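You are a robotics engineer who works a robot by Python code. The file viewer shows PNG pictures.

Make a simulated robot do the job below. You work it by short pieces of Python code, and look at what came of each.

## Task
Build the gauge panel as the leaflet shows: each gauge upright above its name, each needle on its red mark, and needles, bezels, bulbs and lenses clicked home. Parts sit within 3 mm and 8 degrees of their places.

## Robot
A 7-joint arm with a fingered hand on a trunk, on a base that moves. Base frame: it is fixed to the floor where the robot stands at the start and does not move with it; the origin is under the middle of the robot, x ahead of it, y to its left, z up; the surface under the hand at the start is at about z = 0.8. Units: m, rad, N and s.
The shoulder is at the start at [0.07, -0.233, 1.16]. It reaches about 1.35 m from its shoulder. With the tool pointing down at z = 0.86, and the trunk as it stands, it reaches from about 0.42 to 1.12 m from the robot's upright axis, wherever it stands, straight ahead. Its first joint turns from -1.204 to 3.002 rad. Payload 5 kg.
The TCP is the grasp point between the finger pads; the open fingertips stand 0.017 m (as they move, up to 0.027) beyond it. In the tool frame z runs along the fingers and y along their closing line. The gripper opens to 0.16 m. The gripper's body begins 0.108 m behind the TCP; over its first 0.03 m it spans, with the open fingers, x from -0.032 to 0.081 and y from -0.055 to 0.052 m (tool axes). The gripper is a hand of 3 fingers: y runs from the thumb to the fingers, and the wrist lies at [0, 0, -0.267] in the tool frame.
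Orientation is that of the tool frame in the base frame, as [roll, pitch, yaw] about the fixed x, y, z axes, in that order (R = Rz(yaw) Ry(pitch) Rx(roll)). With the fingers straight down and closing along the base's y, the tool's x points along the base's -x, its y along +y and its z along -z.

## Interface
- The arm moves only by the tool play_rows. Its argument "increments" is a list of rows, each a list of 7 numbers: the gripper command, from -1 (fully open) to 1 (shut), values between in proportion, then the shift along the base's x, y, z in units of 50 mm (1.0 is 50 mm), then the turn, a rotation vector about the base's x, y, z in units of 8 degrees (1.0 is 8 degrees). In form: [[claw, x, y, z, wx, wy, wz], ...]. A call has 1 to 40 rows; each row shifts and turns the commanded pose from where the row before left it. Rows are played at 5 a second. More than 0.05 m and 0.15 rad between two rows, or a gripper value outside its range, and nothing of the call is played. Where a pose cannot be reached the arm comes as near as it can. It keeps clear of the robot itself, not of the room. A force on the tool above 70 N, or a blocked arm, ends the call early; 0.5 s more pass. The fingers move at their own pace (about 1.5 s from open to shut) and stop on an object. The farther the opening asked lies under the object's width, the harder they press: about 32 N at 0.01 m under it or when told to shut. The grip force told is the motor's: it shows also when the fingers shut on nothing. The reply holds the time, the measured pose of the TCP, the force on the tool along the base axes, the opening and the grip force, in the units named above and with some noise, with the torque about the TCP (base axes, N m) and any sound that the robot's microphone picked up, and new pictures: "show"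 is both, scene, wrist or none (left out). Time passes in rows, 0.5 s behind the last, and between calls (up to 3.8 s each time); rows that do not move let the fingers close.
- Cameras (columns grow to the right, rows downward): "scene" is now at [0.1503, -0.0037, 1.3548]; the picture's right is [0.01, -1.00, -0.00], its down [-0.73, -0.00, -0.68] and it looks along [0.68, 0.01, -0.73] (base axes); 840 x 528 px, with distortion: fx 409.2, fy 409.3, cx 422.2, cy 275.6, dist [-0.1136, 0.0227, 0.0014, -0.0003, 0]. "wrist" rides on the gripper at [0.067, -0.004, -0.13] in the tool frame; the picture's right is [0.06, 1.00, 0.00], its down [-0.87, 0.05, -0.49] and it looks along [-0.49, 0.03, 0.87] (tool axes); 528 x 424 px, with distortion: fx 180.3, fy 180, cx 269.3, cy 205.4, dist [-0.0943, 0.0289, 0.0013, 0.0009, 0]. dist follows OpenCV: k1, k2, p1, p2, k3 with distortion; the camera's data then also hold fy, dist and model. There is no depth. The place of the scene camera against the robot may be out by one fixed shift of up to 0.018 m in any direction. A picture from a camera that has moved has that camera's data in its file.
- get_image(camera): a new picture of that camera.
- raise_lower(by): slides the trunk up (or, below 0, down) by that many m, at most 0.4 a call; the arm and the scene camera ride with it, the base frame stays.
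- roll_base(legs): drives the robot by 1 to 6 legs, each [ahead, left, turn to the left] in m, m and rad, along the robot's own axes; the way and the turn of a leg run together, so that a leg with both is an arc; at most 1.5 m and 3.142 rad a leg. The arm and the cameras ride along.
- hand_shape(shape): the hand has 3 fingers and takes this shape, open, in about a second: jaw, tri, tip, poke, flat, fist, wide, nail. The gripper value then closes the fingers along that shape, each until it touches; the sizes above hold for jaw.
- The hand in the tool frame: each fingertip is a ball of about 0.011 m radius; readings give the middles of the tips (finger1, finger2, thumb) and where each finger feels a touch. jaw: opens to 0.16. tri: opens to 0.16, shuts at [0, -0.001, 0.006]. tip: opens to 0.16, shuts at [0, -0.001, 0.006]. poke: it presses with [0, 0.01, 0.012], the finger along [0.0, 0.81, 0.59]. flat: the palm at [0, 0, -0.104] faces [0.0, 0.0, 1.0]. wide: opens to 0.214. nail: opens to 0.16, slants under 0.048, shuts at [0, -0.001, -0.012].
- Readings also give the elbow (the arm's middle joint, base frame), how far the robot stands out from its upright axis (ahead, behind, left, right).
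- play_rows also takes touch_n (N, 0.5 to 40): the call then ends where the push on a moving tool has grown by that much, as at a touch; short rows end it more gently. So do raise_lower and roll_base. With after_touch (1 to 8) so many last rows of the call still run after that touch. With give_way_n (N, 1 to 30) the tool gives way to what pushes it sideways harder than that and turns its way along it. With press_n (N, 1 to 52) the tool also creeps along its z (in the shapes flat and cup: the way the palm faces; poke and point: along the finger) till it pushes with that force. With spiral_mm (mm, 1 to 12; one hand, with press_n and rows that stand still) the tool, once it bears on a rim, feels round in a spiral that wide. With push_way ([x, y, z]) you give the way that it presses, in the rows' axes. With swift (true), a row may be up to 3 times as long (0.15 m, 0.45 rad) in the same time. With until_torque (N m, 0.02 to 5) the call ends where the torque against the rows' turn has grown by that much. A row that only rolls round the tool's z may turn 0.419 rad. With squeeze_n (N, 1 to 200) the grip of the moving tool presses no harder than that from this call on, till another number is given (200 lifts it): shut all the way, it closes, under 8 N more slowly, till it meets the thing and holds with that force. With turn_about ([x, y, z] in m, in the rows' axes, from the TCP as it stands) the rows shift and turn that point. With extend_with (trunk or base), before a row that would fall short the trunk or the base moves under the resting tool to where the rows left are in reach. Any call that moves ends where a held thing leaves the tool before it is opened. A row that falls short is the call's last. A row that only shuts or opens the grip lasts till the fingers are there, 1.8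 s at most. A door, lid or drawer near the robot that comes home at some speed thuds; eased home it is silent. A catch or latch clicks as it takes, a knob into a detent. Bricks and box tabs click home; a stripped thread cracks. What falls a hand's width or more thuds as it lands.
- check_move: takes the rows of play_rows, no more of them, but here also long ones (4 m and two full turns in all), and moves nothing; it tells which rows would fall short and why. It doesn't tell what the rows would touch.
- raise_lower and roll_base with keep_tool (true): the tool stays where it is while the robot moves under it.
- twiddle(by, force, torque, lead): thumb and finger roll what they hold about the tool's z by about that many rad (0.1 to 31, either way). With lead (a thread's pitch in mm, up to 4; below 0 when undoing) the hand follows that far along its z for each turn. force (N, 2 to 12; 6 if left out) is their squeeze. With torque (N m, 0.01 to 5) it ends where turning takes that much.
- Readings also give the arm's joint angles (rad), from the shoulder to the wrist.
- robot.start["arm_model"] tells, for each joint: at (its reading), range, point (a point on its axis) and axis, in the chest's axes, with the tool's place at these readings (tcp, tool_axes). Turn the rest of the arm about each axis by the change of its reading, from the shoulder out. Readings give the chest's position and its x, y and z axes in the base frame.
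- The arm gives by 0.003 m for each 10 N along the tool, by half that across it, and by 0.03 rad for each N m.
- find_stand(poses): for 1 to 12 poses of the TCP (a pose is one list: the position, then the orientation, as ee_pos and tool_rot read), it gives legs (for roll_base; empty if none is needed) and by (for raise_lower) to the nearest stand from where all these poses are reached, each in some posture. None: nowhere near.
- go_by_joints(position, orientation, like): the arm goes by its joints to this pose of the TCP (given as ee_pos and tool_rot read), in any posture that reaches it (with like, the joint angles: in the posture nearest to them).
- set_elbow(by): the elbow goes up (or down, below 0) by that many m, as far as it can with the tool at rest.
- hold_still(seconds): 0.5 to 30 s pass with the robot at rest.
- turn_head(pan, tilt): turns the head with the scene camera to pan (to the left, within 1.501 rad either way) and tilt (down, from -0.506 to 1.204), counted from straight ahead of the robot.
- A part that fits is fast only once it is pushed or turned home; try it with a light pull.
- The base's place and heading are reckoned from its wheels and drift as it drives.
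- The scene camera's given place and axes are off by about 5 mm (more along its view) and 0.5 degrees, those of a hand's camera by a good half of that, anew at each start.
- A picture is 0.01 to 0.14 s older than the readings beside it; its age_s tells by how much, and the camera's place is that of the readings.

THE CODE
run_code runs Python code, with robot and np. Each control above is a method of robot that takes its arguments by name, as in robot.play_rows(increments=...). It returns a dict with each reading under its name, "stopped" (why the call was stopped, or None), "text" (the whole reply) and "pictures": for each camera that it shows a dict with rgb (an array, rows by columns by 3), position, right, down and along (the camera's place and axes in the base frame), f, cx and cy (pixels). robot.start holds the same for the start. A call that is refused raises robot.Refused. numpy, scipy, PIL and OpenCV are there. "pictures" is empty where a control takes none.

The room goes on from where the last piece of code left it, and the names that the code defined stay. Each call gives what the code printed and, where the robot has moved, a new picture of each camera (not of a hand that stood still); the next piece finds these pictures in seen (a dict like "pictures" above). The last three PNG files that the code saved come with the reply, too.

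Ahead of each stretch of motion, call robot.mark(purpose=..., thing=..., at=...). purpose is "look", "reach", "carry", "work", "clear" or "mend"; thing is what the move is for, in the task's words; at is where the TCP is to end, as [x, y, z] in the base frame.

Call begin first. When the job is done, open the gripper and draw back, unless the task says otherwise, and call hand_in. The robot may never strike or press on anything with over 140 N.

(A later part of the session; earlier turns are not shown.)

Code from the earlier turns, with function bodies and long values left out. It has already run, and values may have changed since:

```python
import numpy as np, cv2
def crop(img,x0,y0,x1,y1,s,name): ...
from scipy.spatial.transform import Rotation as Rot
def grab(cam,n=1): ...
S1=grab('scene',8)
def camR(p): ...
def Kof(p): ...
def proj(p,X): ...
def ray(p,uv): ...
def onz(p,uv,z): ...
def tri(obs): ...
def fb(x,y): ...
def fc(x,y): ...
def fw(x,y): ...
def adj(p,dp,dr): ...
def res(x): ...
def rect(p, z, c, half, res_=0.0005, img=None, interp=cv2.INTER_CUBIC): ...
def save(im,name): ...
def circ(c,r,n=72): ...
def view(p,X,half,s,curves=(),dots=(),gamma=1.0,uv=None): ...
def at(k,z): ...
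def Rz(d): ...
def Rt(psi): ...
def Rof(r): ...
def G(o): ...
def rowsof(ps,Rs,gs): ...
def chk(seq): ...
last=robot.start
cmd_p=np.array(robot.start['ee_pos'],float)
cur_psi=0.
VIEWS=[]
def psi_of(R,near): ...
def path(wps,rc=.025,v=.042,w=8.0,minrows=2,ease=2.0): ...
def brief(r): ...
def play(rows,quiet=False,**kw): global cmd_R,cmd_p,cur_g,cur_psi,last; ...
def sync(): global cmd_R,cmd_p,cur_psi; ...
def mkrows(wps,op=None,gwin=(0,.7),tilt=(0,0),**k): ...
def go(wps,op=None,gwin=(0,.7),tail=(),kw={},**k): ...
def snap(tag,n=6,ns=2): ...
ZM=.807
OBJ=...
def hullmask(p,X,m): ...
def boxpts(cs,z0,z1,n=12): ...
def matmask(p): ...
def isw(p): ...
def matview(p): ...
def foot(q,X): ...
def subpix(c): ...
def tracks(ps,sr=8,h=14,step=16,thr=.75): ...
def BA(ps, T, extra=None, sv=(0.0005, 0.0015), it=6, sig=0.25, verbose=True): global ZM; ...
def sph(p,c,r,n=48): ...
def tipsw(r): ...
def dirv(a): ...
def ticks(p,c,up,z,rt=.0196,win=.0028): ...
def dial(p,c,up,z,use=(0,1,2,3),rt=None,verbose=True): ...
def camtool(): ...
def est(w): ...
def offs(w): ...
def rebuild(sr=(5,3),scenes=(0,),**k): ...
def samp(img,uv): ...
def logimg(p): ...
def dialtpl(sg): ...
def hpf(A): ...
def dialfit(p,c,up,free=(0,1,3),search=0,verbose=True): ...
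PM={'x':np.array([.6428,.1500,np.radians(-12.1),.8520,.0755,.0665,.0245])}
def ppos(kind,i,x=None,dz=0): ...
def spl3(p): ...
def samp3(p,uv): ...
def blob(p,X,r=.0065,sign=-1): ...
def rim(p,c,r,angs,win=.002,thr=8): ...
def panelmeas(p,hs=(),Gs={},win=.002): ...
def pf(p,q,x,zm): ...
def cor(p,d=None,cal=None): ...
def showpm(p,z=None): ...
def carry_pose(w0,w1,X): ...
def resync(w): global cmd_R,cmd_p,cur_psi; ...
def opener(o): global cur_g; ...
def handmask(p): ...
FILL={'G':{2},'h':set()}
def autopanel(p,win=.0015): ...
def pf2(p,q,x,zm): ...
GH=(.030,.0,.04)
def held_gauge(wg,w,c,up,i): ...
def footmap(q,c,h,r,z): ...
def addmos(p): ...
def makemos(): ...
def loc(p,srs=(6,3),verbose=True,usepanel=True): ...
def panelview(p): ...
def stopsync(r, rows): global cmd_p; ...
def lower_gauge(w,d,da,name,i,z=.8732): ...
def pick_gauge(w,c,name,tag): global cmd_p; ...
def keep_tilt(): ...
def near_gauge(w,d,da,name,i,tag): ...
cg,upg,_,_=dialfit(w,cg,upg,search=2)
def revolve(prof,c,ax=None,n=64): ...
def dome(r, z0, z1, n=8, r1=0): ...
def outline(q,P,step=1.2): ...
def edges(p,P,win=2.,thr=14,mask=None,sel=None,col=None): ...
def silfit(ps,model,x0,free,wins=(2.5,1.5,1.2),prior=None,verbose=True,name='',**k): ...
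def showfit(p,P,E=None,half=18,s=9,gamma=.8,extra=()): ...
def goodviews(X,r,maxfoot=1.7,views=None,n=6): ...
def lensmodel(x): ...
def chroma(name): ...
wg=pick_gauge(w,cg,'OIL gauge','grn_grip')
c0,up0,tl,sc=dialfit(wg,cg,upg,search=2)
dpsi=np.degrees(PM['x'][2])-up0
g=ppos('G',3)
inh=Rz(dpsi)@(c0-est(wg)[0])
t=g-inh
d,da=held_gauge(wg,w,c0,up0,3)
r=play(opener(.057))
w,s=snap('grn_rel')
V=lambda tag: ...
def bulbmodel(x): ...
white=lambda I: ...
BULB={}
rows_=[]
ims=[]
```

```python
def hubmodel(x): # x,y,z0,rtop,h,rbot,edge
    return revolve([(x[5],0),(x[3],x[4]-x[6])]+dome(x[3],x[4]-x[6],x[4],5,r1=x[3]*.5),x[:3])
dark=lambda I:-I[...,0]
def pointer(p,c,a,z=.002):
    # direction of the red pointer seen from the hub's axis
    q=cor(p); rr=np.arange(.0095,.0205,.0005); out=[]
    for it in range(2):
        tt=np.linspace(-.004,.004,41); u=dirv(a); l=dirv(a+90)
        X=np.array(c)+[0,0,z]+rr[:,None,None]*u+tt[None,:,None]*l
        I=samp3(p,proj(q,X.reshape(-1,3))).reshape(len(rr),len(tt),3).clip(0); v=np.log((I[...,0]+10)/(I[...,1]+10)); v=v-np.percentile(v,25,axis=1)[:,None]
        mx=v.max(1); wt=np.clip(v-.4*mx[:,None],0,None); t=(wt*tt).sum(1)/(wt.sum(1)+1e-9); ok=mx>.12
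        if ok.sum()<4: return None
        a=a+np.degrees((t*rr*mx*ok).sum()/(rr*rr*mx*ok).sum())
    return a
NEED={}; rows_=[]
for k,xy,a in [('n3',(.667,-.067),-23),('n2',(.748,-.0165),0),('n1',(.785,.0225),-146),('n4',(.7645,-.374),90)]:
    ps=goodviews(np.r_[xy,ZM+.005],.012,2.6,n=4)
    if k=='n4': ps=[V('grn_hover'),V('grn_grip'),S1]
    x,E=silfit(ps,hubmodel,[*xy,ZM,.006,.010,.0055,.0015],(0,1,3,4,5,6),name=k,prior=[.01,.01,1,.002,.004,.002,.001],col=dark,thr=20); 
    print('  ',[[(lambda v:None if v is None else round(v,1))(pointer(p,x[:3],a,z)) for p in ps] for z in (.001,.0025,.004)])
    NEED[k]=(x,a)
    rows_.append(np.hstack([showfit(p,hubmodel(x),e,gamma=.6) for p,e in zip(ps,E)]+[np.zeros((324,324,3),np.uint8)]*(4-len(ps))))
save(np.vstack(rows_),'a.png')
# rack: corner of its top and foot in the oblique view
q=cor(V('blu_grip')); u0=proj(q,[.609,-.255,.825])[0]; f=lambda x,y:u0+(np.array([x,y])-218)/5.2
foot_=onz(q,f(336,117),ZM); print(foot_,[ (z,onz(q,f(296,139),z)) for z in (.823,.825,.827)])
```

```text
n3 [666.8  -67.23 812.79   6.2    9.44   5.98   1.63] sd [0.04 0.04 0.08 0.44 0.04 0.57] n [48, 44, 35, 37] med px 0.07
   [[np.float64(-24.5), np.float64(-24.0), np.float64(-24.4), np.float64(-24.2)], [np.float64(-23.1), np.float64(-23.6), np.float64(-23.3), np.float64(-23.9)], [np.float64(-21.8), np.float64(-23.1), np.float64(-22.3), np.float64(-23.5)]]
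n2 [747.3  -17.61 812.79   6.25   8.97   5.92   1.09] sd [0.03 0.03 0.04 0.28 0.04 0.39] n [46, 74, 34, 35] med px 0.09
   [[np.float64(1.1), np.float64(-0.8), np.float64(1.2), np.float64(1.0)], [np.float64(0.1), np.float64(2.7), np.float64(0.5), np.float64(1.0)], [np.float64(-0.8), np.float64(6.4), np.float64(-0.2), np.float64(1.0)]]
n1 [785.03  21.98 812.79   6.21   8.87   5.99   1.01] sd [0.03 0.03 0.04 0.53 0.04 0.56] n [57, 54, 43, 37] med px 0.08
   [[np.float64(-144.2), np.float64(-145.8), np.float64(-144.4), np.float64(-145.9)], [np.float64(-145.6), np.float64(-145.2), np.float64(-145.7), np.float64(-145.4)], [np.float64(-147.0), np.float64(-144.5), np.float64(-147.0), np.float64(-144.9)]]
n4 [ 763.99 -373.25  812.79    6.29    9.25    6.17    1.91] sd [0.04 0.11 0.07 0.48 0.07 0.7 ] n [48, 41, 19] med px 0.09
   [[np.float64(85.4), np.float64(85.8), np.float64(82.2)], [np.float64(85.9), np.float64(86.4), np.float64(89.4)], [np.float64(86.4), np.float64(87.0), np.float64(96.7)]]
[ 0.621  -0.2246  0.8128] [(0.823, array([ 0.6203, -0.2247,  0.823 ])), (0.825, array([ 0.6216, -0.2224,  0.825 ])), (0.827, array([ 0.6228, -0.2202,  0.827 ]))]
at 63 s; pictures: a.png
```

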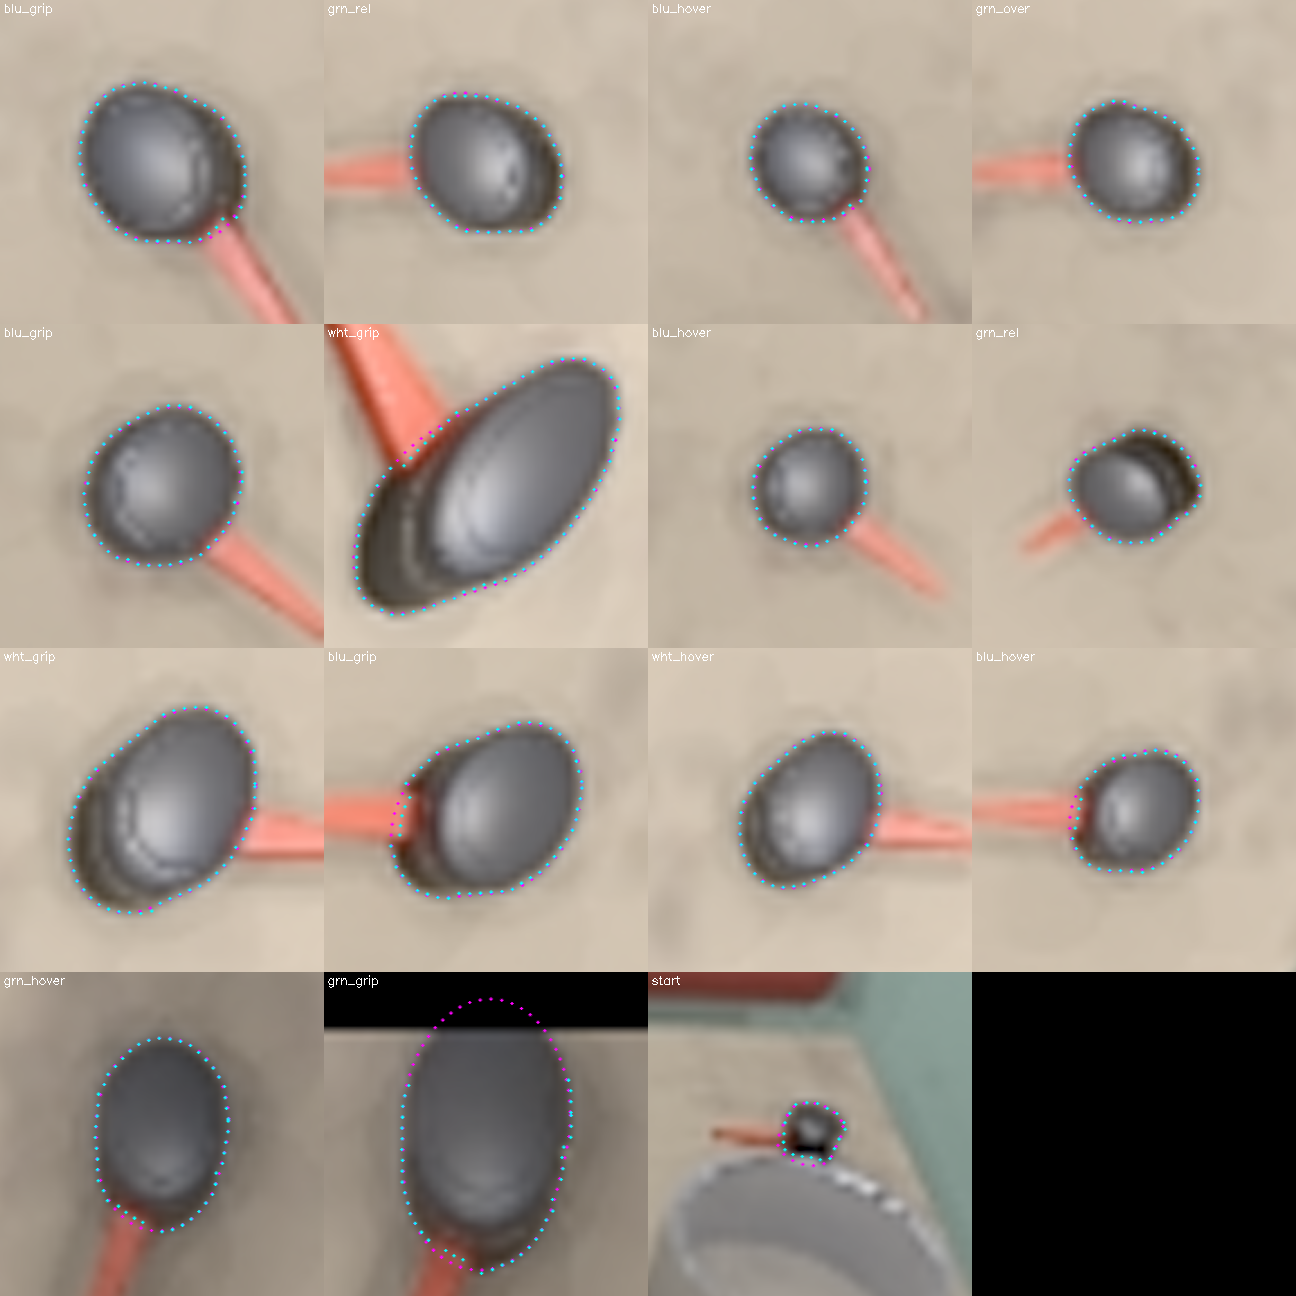

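```python
b=BULB[0][:3]
robot.mark(purpose='reach',thing='bulb',at=[float(b[0]),float(b[1]),.843])
r=go([((cmd_p[0],cmd_p[1],.925),cur_psi),((b[0],b[1],.925),80)],op=.08,gwin=(.4,1),rc=.025,tilt=keep_tilt())
last=robot.hand_shape(shape='tip'); cur_g=-1.; brief(last)
r=go([((b[0],b[1],.875),80)],op=.030,gwin=(0,.5),v=.012,tilt=keep_tilt())
w,s=snap('b0_hover'); loc(w); print(est(w)[0],offs(w)); crop(w['rgb'],0,0,528,424,2.5,'a.png')
q=cor(s); save(view(q,est(w)[0]+[0,0,.03],70,7,gamma=.6),'b.png')
```

```text
t 65.4 pos [ 0.6083 -0.2323  0.9238] err mm [-1.7  1.8 -1.2] psi 79.39 tilt [ 0.28 -0.09] F [0.2, -0.7, -1.0] M [0.01, -0.05, -0.01] gap 0.0794 ff 0.0 stop None
    fingertips: [[0.0142, 0.05, 0.006], [-0.0155, 0.0495, 0.0051], [0.0, -0.0519, 0.0049]] | joint angles: [2.183, 0.785, -2.07, 2.22, -1.279, 0.302, -0.014] | joints allow a turn about the tool's z of: [2.967, -2.967]
t 66.3 pos [ 0.6083 -0.2327  0.9241] err mm [-1.7  1.4 -0.9] psi 79.39 tilt [ 0.16 -0.07] F [1.1, -0.4, -0.7] M [0.04, 0.02, 0.03] gap 0.1581 ff 0.0 stop None
    fingertips: [[0.0151, 0.0886, 0.007], [-0.0153, 0.0887, 0.0058], [0.0001, -0.0916, 0.0053]] | joint angles: [2.183, 0.784, -2.07, 2.22, -1.279, 0.302, -0.012]
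t 68.2 pos [ 0.6117 -0.2334  0.8723] err mm [ 1.7  0.7 -2.7] psi 79.39 tilt [ 0.16 -0.07] F [-0.4, -0.2, 0.2] M [0.02, -0.03, 0.02] gap 0.0462 ff 0.1 stop None
    fingertips: [[0.0153, 0.0291, 0.0057], [-0.0159, 0.0283, 0.007], [0.0001, -0.0413, 0.0053]] | joint angles: [2.11, 0.78, -2.103, 2.218, -1.239, 0.211, -0.014] | joints allow a turn about the tool's z of: [2.967, -2.967]
loc b0_hover d [ 0.88  0.07  0.54  0.18  1.09 -0.68] n mat/text/holes 133 0 0 med res 0.27 sd [0.09 0.05 0.05]
[ 0.6107 -0.2342  0.8728] (array([-0.0007,  0.0001,  0.0022]), np.float64(0.6065575063142319), array([ 0.1335, -0.0693]))
at 68 s; pictures: scene, wrist, a.png, b.png
```

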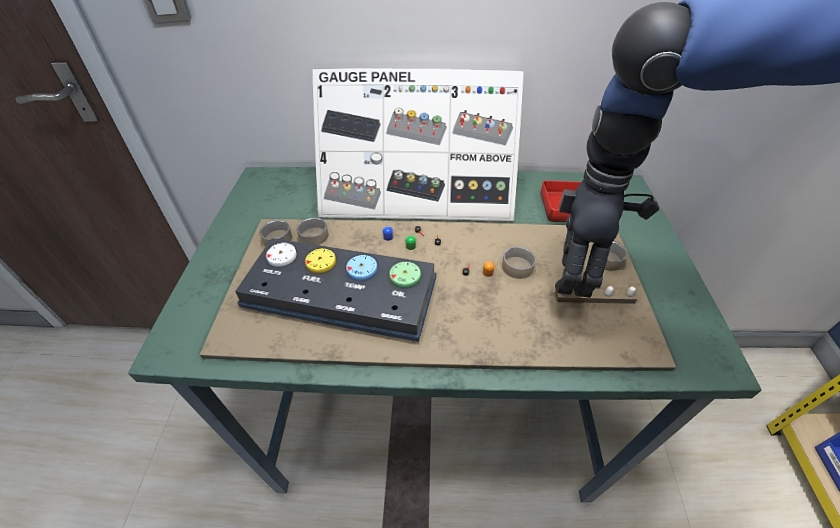

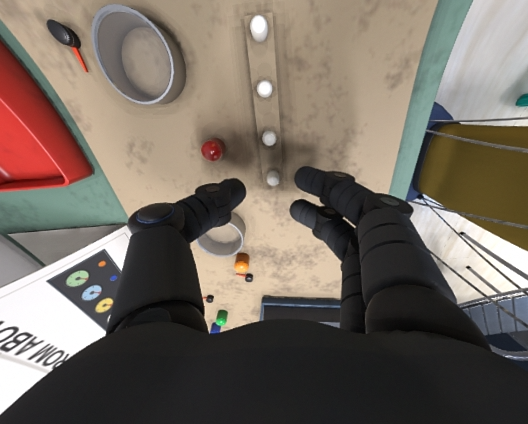

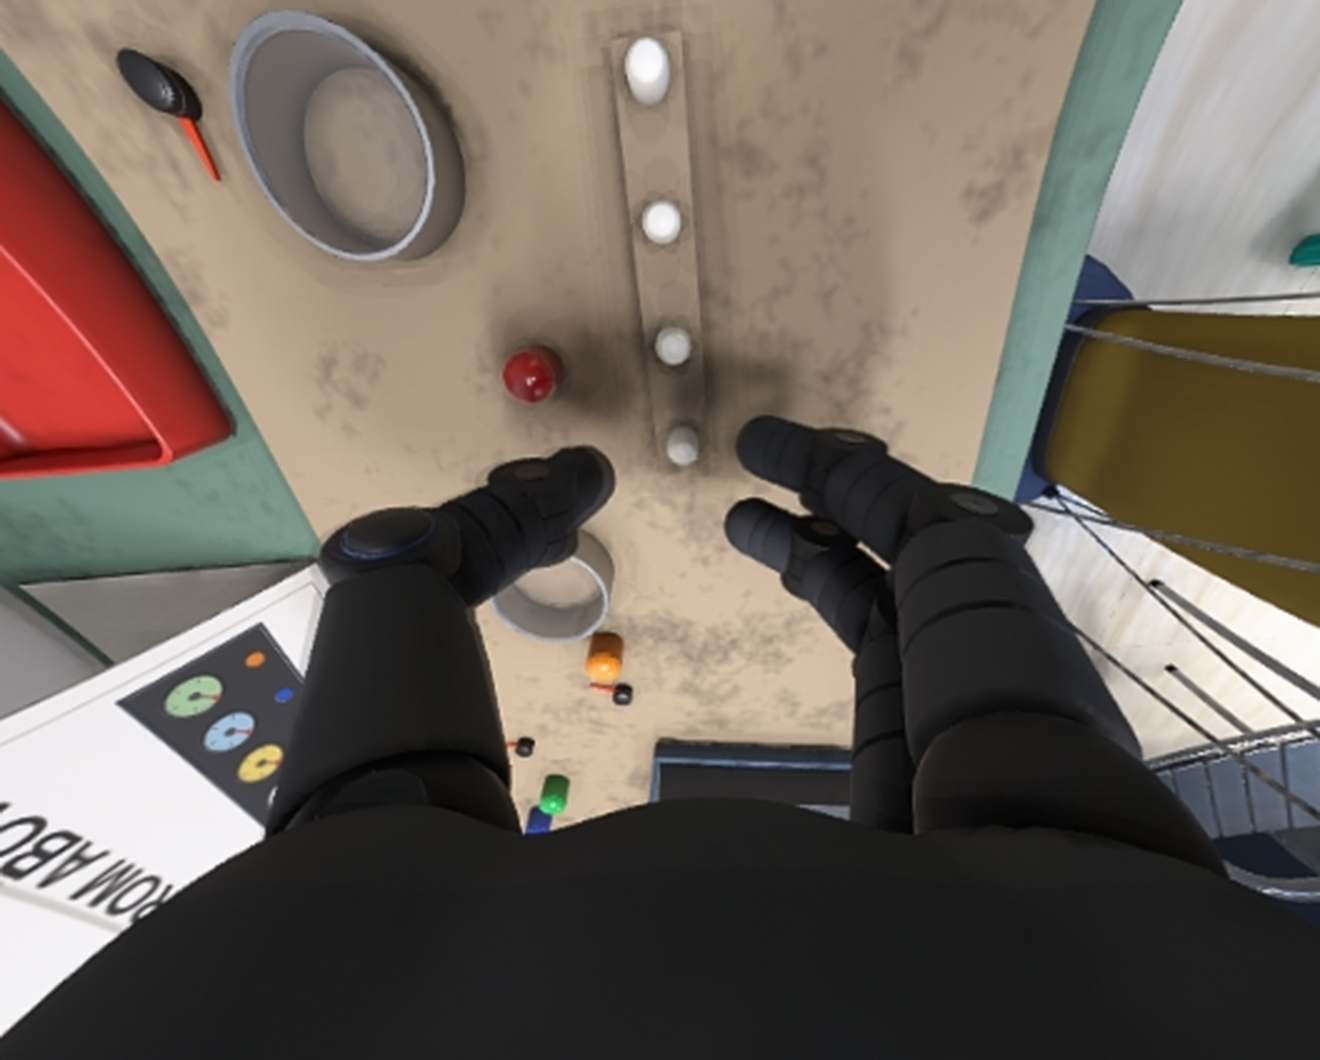

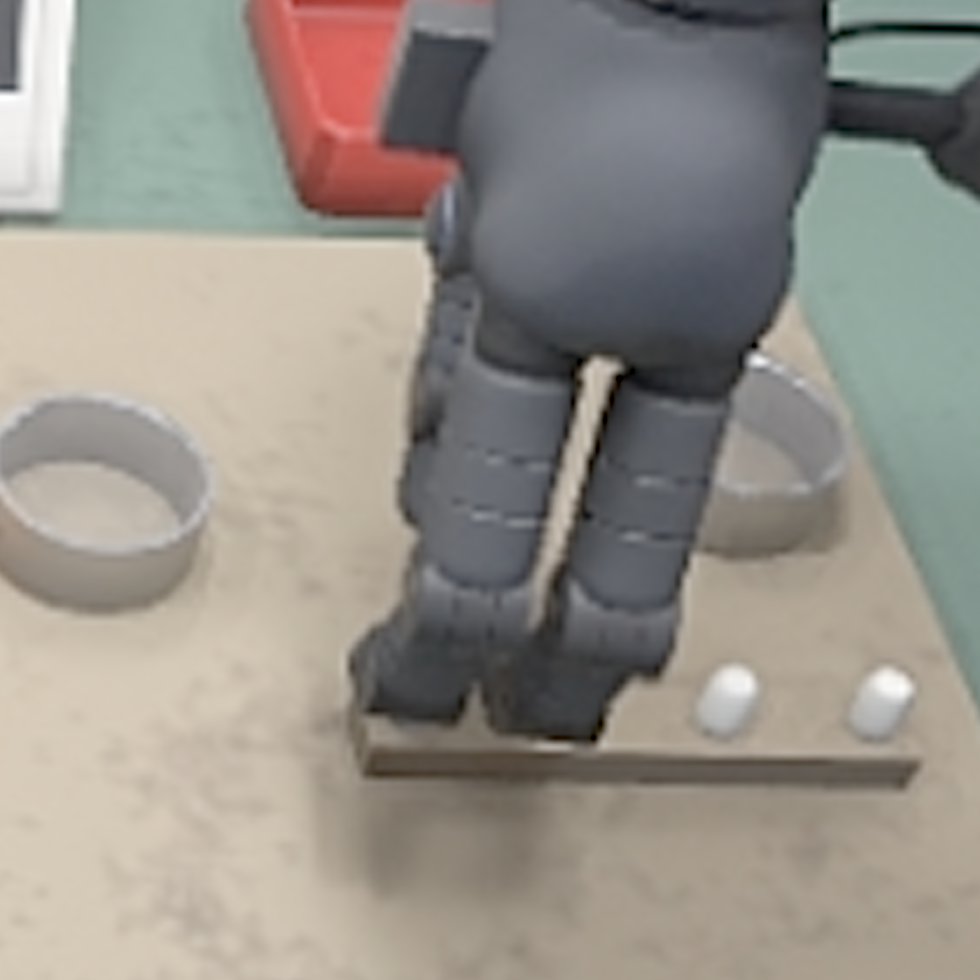

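```python
r=robot.check_move(increments=[[cur_g,0,0,0,0,0,0]]); print({k:v for k,v in r.items() if k!='pictures'})
w2=grab('wrist',4); print(np.abs(w2['avg']-w['avg']).mean())
q=cor(w); P_,R_=est(w); tp=P_+np.array(last['fingertips'])@R_.T
save(view(q,P_+[0,0,-.01],60,10,[sph(q,t,.011) for t in tp],gamma=.5),'a.png')
```

```text
{'stopped': None, 'text': 'every row is in reach\nfingertips at the last pose, as now bent (base frame): [[0.582, -0.243, 0.868], [0.588, -0.214, 0.868], [0.641, -0.239, 0.869]]', 'every row is in reach': '', 'fingertips at the last pose, as now bent (base frame)': [[0.582, -0.243, 0.868], [0.588, -0.214, 0.868], [0.641, -0.239, 0.869]]}
1.1948227
at 68 s; pictures: scene, wrist, a.png
```

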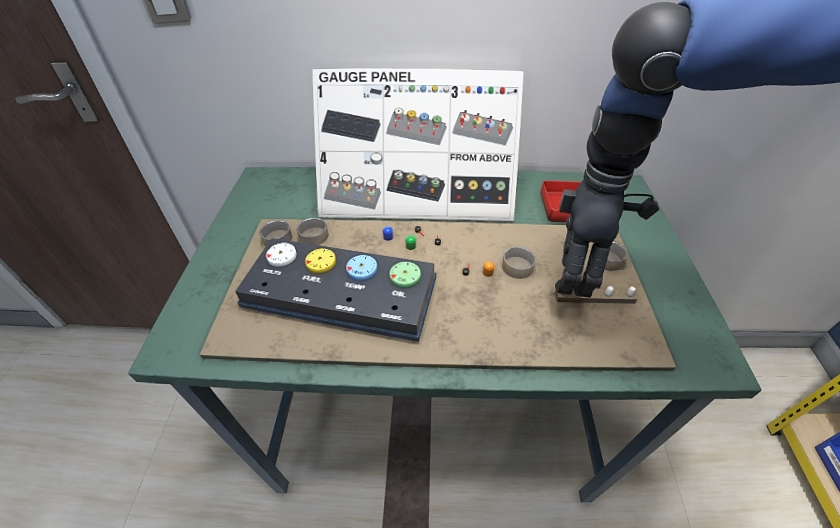

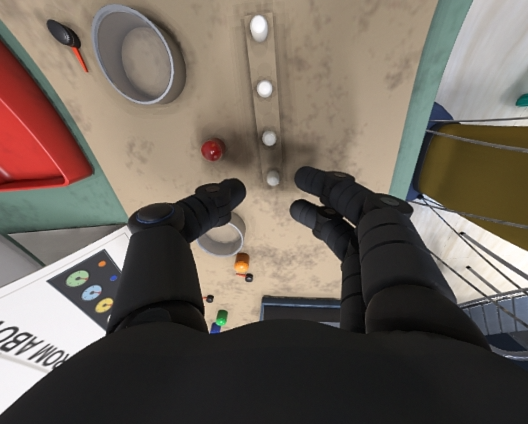

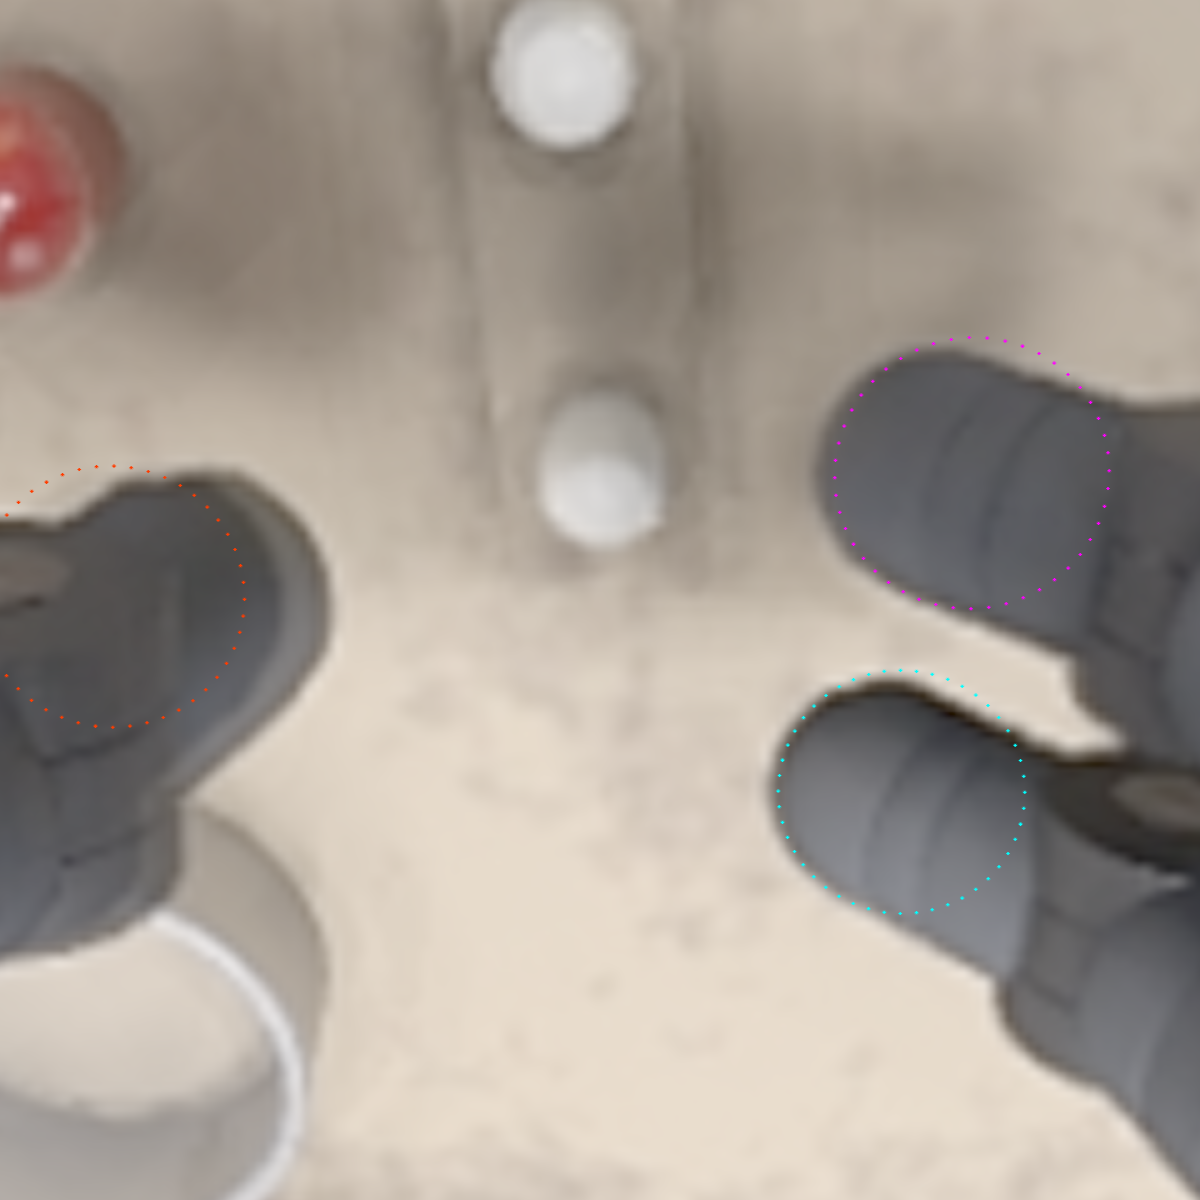

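```python
def snap(tag,n=6,ns=2):
    prev=None
    for i in range(12):   # wait (in pictures only) till everything has come to rest
        a=robot.get_image(camera='wrist')['pictures']['wrist']; g=cv2.GaussianBlur(a['rgb'].astype(np.float32),(0,0),2)
        if prev is not None and np.abs(g-prev[0]).max()<9 and np.allclose(a['position'],prev[1]): break
        prev=(g,a['position'])
    w=grab('wrist',n); w.pop('all'); s=grab('scene',ns); s.pop('all')
    for p in (w,s): p['tag']=tag; p['r']={k:v for k,v in last.items() if k!='pictures'}
    VIEWS.append((w,s)); w['waits']=i; return w,s
VIEWS.pop(); w,s=snap('b0_hover'); loc(w); print(w['waits'],est(w)[0])
BS=np.mean([BULB[k][3:] for k in range(3)],0); ZB=.8404
def fitbulb(p,c,free=(0,1),**k):
    x,E=silfit([p],bulbmodel,np.r_[c,BS],free,name='bulb',col=white,thr=8,**k); return x[:3],E[0]
c,E=fitbulb(w,np.r_[BULB[0][:2],ZB])
cmd_p=est(w)[0]; tgt=np.r_[BULB[0][:2],.8428]-.004*dirv(cur_psi+90)
robot.mark(purpose='reach',thing='bulb',at=list(map(float,tgt)))
r=go([(tgt+[0,0,.016],cur_psi),(tgt,cur_psi)],op=.018,v=.01,rc=.006,gwin=(0,.5),tilt=keep_tilt())
w,s=snap('b0_at'); loc(w); print(est(w)[0],tgt, est(w)[1].T@(np.r_[BULB[0][:2],ZB]-est(w)[0]))
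q=cor(w); save(view(q,est(w)[0],60,10,gamma=.5),'a.png')
```

```text
loc b0_hover d [ 0.88  0.07  0.54  0.18  1.11 -0.69] n mat/text/holes 132 0 0 med res 0.26 sd [0.09 0.05 0.05]
2 [ 0.6107 -0.2342  0.8728]
bulb [ 609.99 -234.41  840.4     5.93    4.59    4.13   12.16    5.21   14.66] sd [0.15 0.21] n [35] med px 0.25
t 70.1 pos [ 0.6142 -0.2342  0.8434] err mm [0.2 0.6 0.6] psi 79.39 tilt [ 0.16 -0.07] F [0.2, 0.0, -0.5] M [0.03, 0.06, 0.01] gap 0.019 ff 0.1 stop None
    fingertips: [[0.0149, 0.0186, 0.0064], [-0.0149, 0.0202, 0.0066], [-0.0003, -0.021, 0.0044]] | joint angles: [2.073, 0.773, -2.129, 2.21, -1.21, 0.164, -0.017] | joints allow a turn about the tool's z of: [2.967, -2.967]
loc b0_at d [ 0.97  0.9  -0.03  0.78  1.55 -0.89] n mat/text/holes 114 0 0 med res 0.29 sd [0.08 0.05 0.04]
[ 0.613  -0.2346  0.843 ] [ 0.614  -0.2348  0.8428] [-0.      0.003   0.0026]
at 70 s; pictures: scene, wrist, a.png
```

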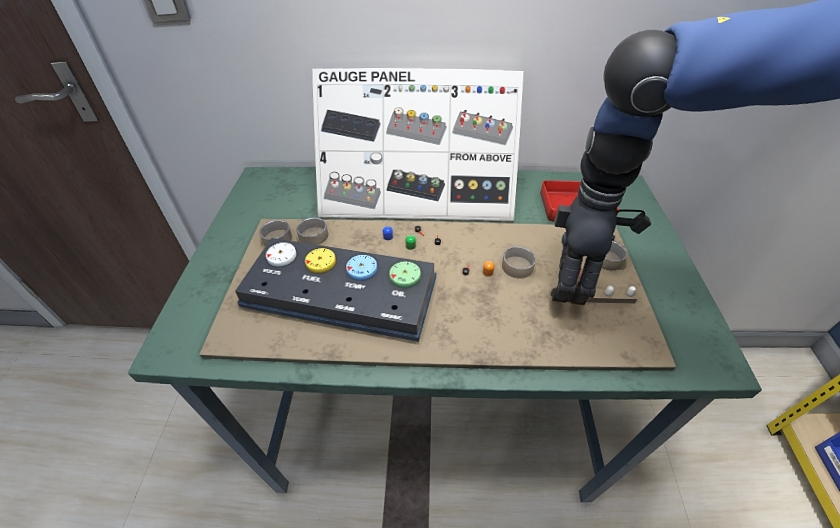

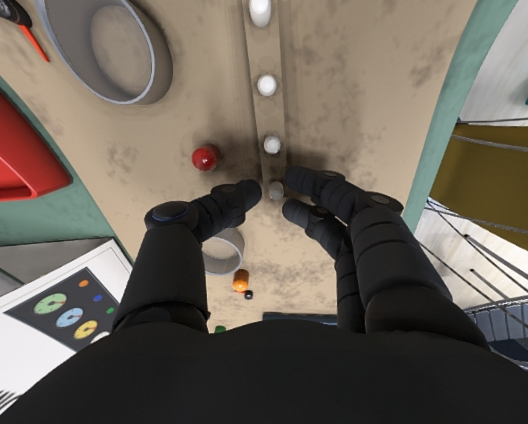

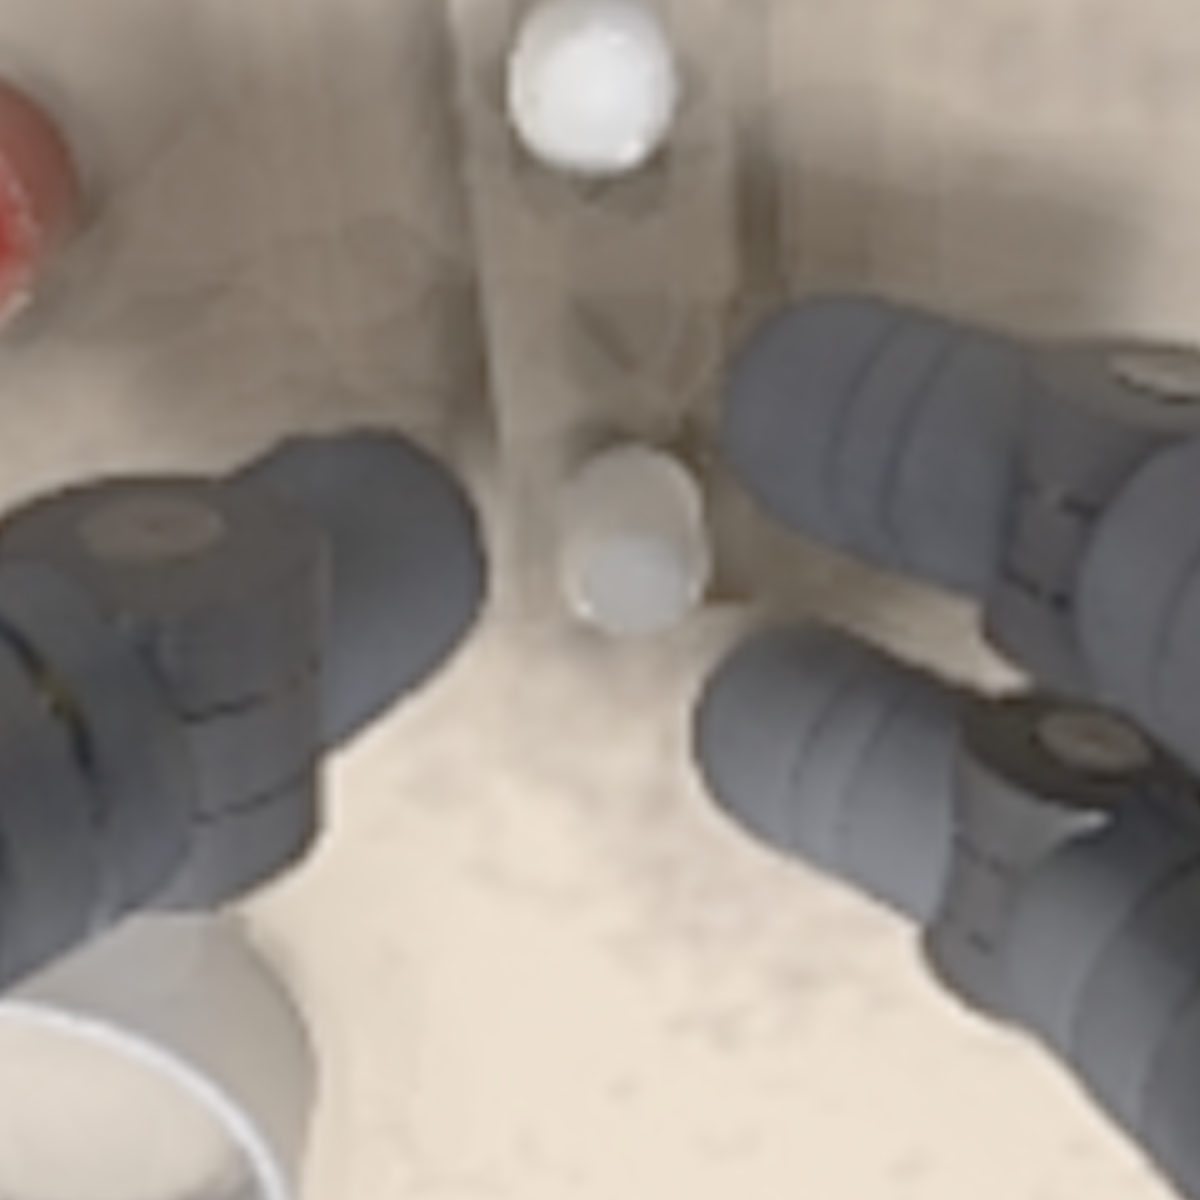

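```python
r=play([[1,0,0,0,0,0,0]],squeeze_n=8)
w,s=snap('b0_grip'); loc(w); print(w['waits'],est(w)[0])
q=cor(w); save(view(q,est(w)[0],40,14,gamma=.5),'a.png')
print(robot.check_move(increments=[[1,0,0,0,0,0,0]])['text'])
```

```text
t 71.4 pos [ 0.6144 -0.2343  0.8435] err mm [0.4 0.5 0.7] psi 79.39 tilt [ 0.16 -0.07] F [0.9, -1.1, -0.4] M [0.01, -0.03, 0.0] gap 0.0 ff 7.9 stop None
    mean force: [0.21, -0.29, 0.09] | fingertips: [[0.0147, 0.0087, 0.0068], [-0.0152, 0.0065, 0.0059], [0.0002, -0.0106, 0.0045]] | touch: [[0.0057, 0.006, 0.0076], [-0.0066, 0.0074, 0.0064], [-0.0004, -0.0018, 0.0065]] | joint angles: [2.073, 0.773, -2.129, 2.21, -1.21, 0.164, -0.017] | joints allow a turn about the tool's z of: [2.967, -2.967]
loc b0_grip d [ 1.1   1.18  0.02  0.69  1.62 -0.75] n mat/text/holes 106 0 0 med res 0.32 sd [0.08 0.05 0.04]
2 [ 0.6133 -0.2344  0.8432]
every row is in reach
fingertips at the last pose, as now bent (base frame): [[0.602, -0.247, 0.838], [0.61, -0.218, 0.838], [0.625, -0.236, 0.84]]
at 71 s; pictures: scene, wrist, a.png
```

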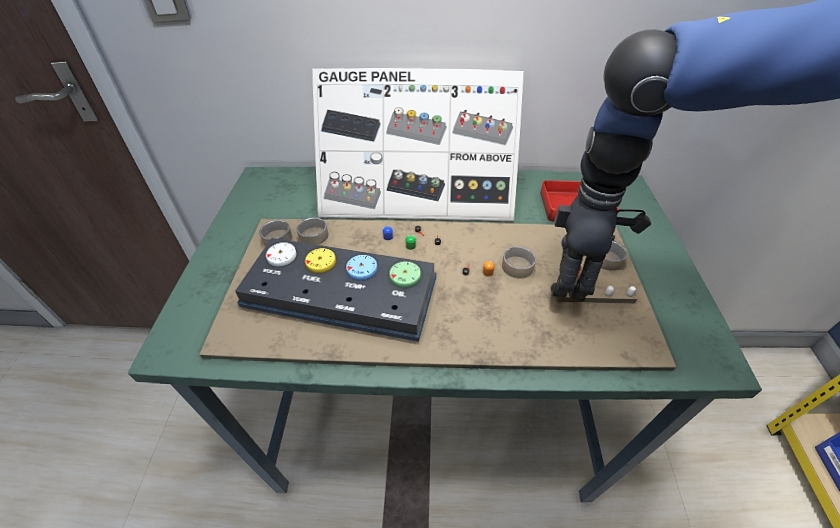

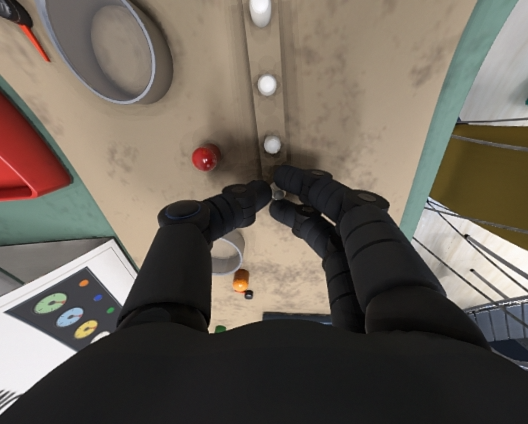

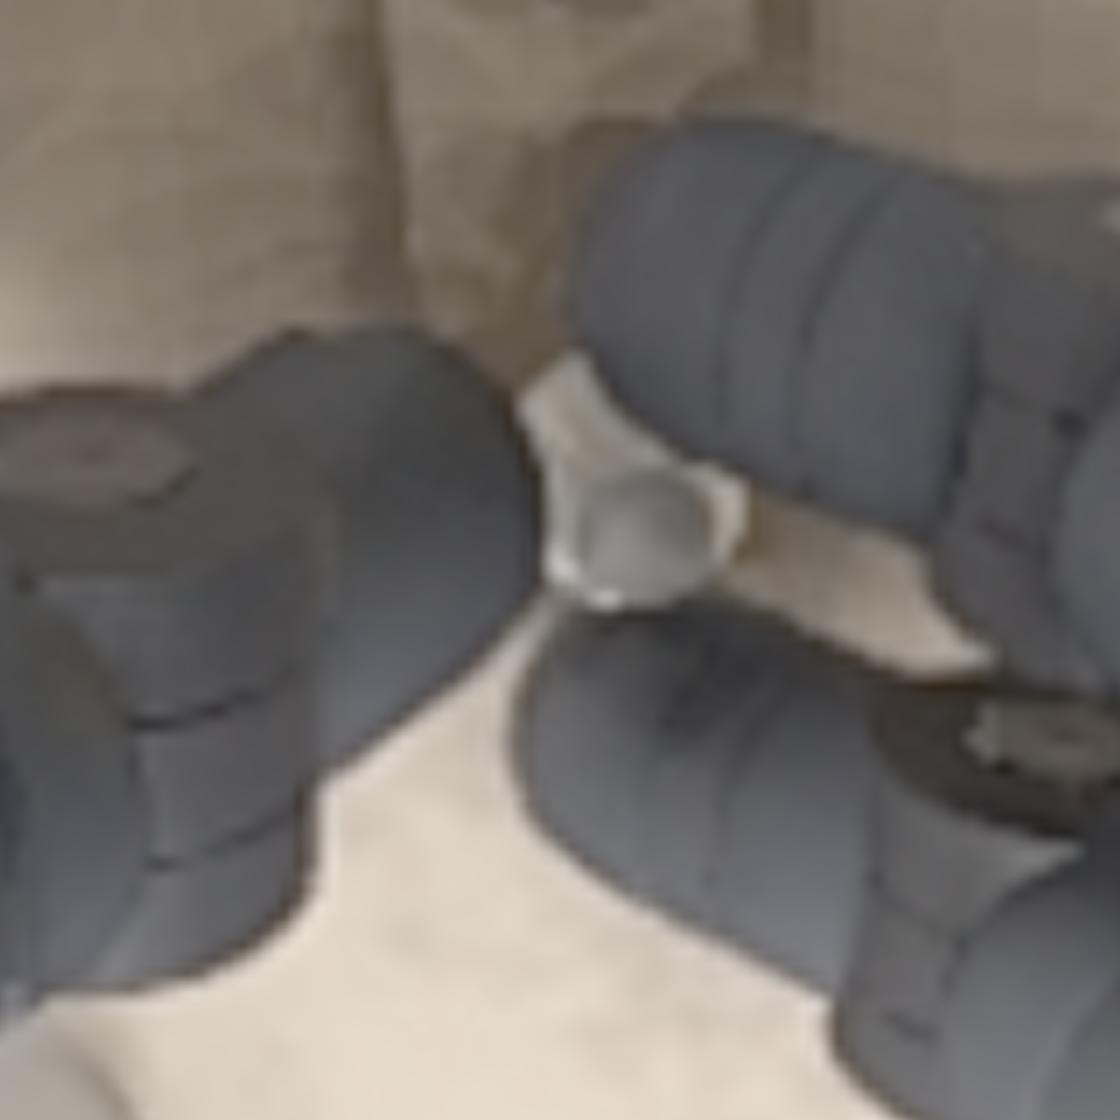

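```python
def bulbcurves(c,ax=(0,0)):
    R=Rot.from_rotvec([ax[0],ax[1],0]).as_matrix()
    return [circ((0,0,0),.0046,40)@R.T+c,circ((0,0,-.0045),.006,40)@R.T+c,circ((0,0,-.015),.0053,40)@R.T+c]
c=np.r_[BULB[0][:2],ZB]
wa=V('b0_at'); wg=w
save(np.hstack([view(cor(p),c,16,20,bulbcurves(c),gamma=.5) for p in (wa,wg)]),'a.png')
save(np.hstack([view(cor(p),c,16,20,gamma=.5) for p in (wa,wg)]),'b.png')
```

```text
at 71 s; pictures: a.png, b.png
```

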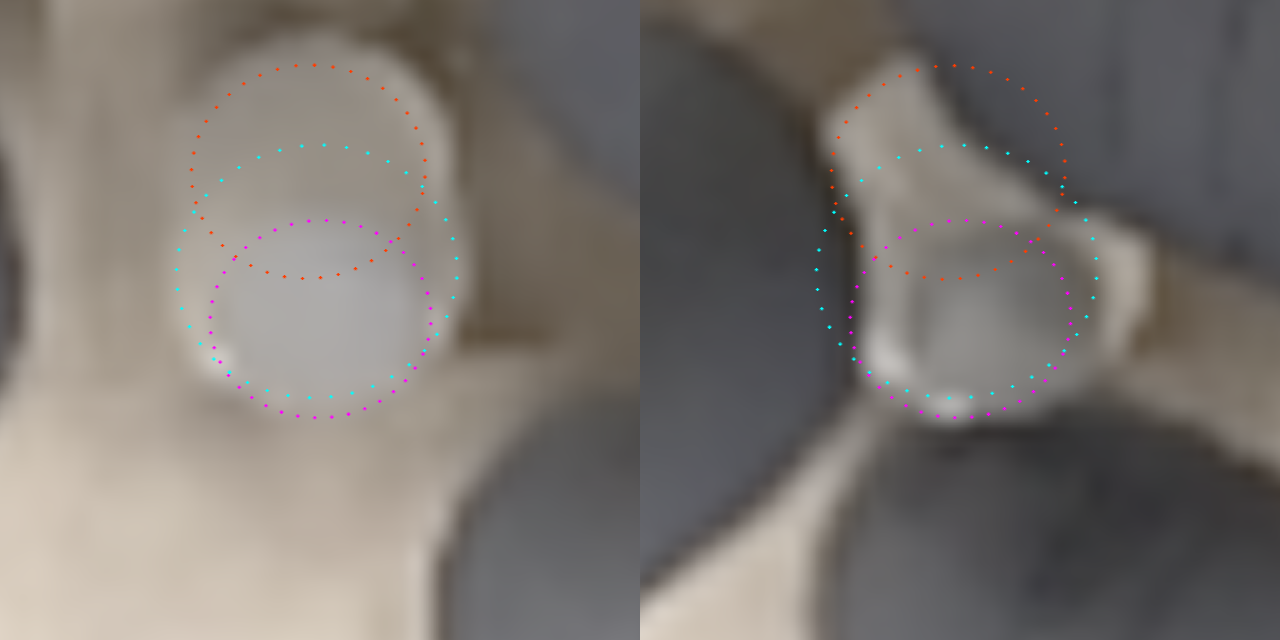

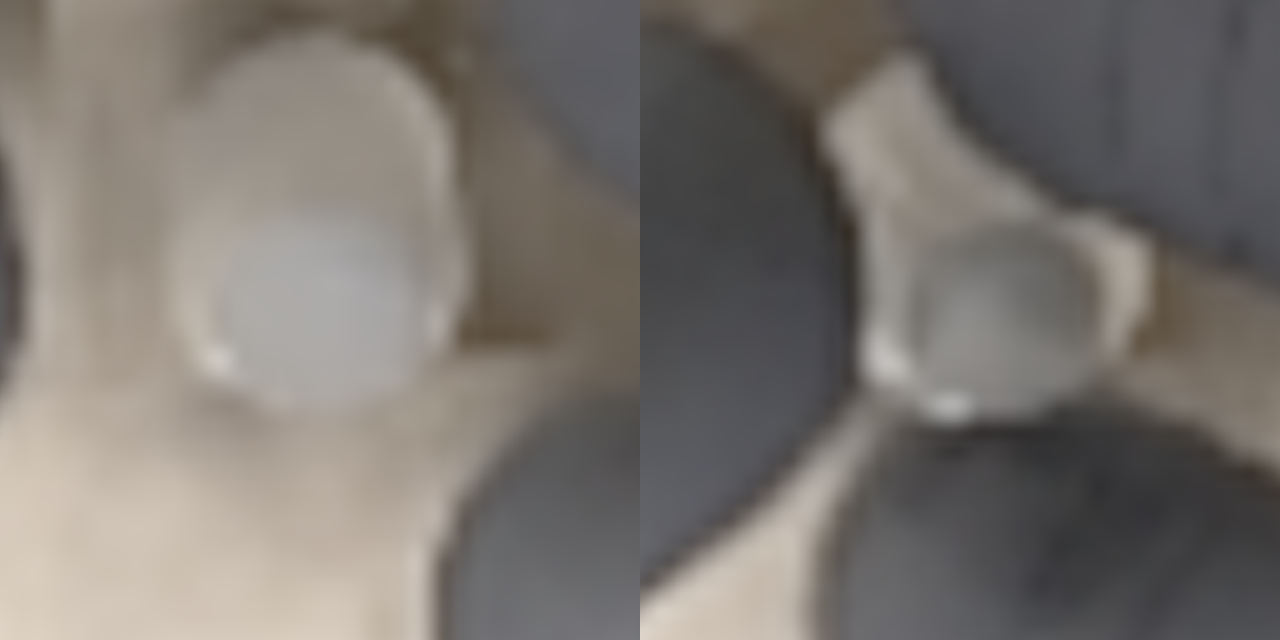

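```python
robot.mark(purpose='carry',thing='bulb',at=[float(v) for v in ppos('h',0,dz=.02)])
sh=-.0016*dirv(cur_psi+90)
r=go([(cmd_p+sh,cur_psi)],minrows=1,ease=0,tilt=keep_tilt())
wg,s=snap('b0_grip2'); loc(wg); print(est(wg)[0])
r=go([(cmd_p+[0,0,.018],cur_psi)],v=.007,ease=1,tilt=keep_tilt())
w,s=snap('b0_lift'); loc(w); print(est(w)[0])
c1,M=carry_pose(wg,w,c)
save(np.vstack([np.hstack([view(cor(wg),c,16,20,bulbcurves(c),gamma=.5),view(cor(w),c1,16,20,bulbcurves(c1)+[circ(c1-[0,0,.026],.0035,30)],gamma=.5)]),np.hstack([view(cor(wg),c,16,20,gamma=.5),view(cor(w),c1,16,20,gamma=.5)])]),'a.png')
```

```text
t 72.1 pos [ 0.6158 -0.2339  0.8441] err mm [0.2 1.1 1.3] psi 79.39 tilt [ 0.16 -0.07] F [1.8, -0.3, 0.1] M [0.0, -0.01, 0.02] gap 0.0 ff 5.1 stop None
    fingertips: [[0.0152, 0.0068, 0.0049], [-0.0149, 0.0046, 0.0049], [0.0, -0.009, 0.0032]] | touch: [[0.0067, 0.0065, 0.0061], -, [-0.0011, -0.0004, 0.0056]] | joint angles: [2.073, 0.771, -2.128, 2.206, -1.21, 0.166, -0.021] | joints allow a turn about the tool's z of: [2.967, -2.967]
loc b0_grip2 d [ 0.67 -1.53  0.23 -0.34  2.84 -0.93] n mat/text/holes 104 0 0 med res 0.34 sd [0.08 0.05 0.04]
[ 0.615  -0.2344  0.8437]
t 73.4 pos [ 0.615  -0.234   0.8623] err mm [-0.6  1.   1.5] psi 79.39 tilt [ 0.16 -0.07] F [0.2, 0.2, -0.7] M [0.01, 0.02, -0.01] gap 0.0 ff 7.8 stop None
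    fingertips: [[0.0143, 0.0053, 0.0054], [-0.0156, 0.0043, 0.0052], [0.0002, -0.0069, 0.0042]] | joint angles: [2.096, 0.777, -2.112, 2.208, -1.229, 0.197, -0.021] | joints allow a turn about the tool's z of: [2.967, -2.967]
loc b0_lift d [-0.73 -0.78  0.99 -0.41  0.46 -0.34] n mat/text/holes 103 0 0 med res 0.39 sd [0.1  0.05 0.05]
[ 0.6152 -0.2346  0.8621]
at 73 s; pictures: scene, wrist, a.png
```

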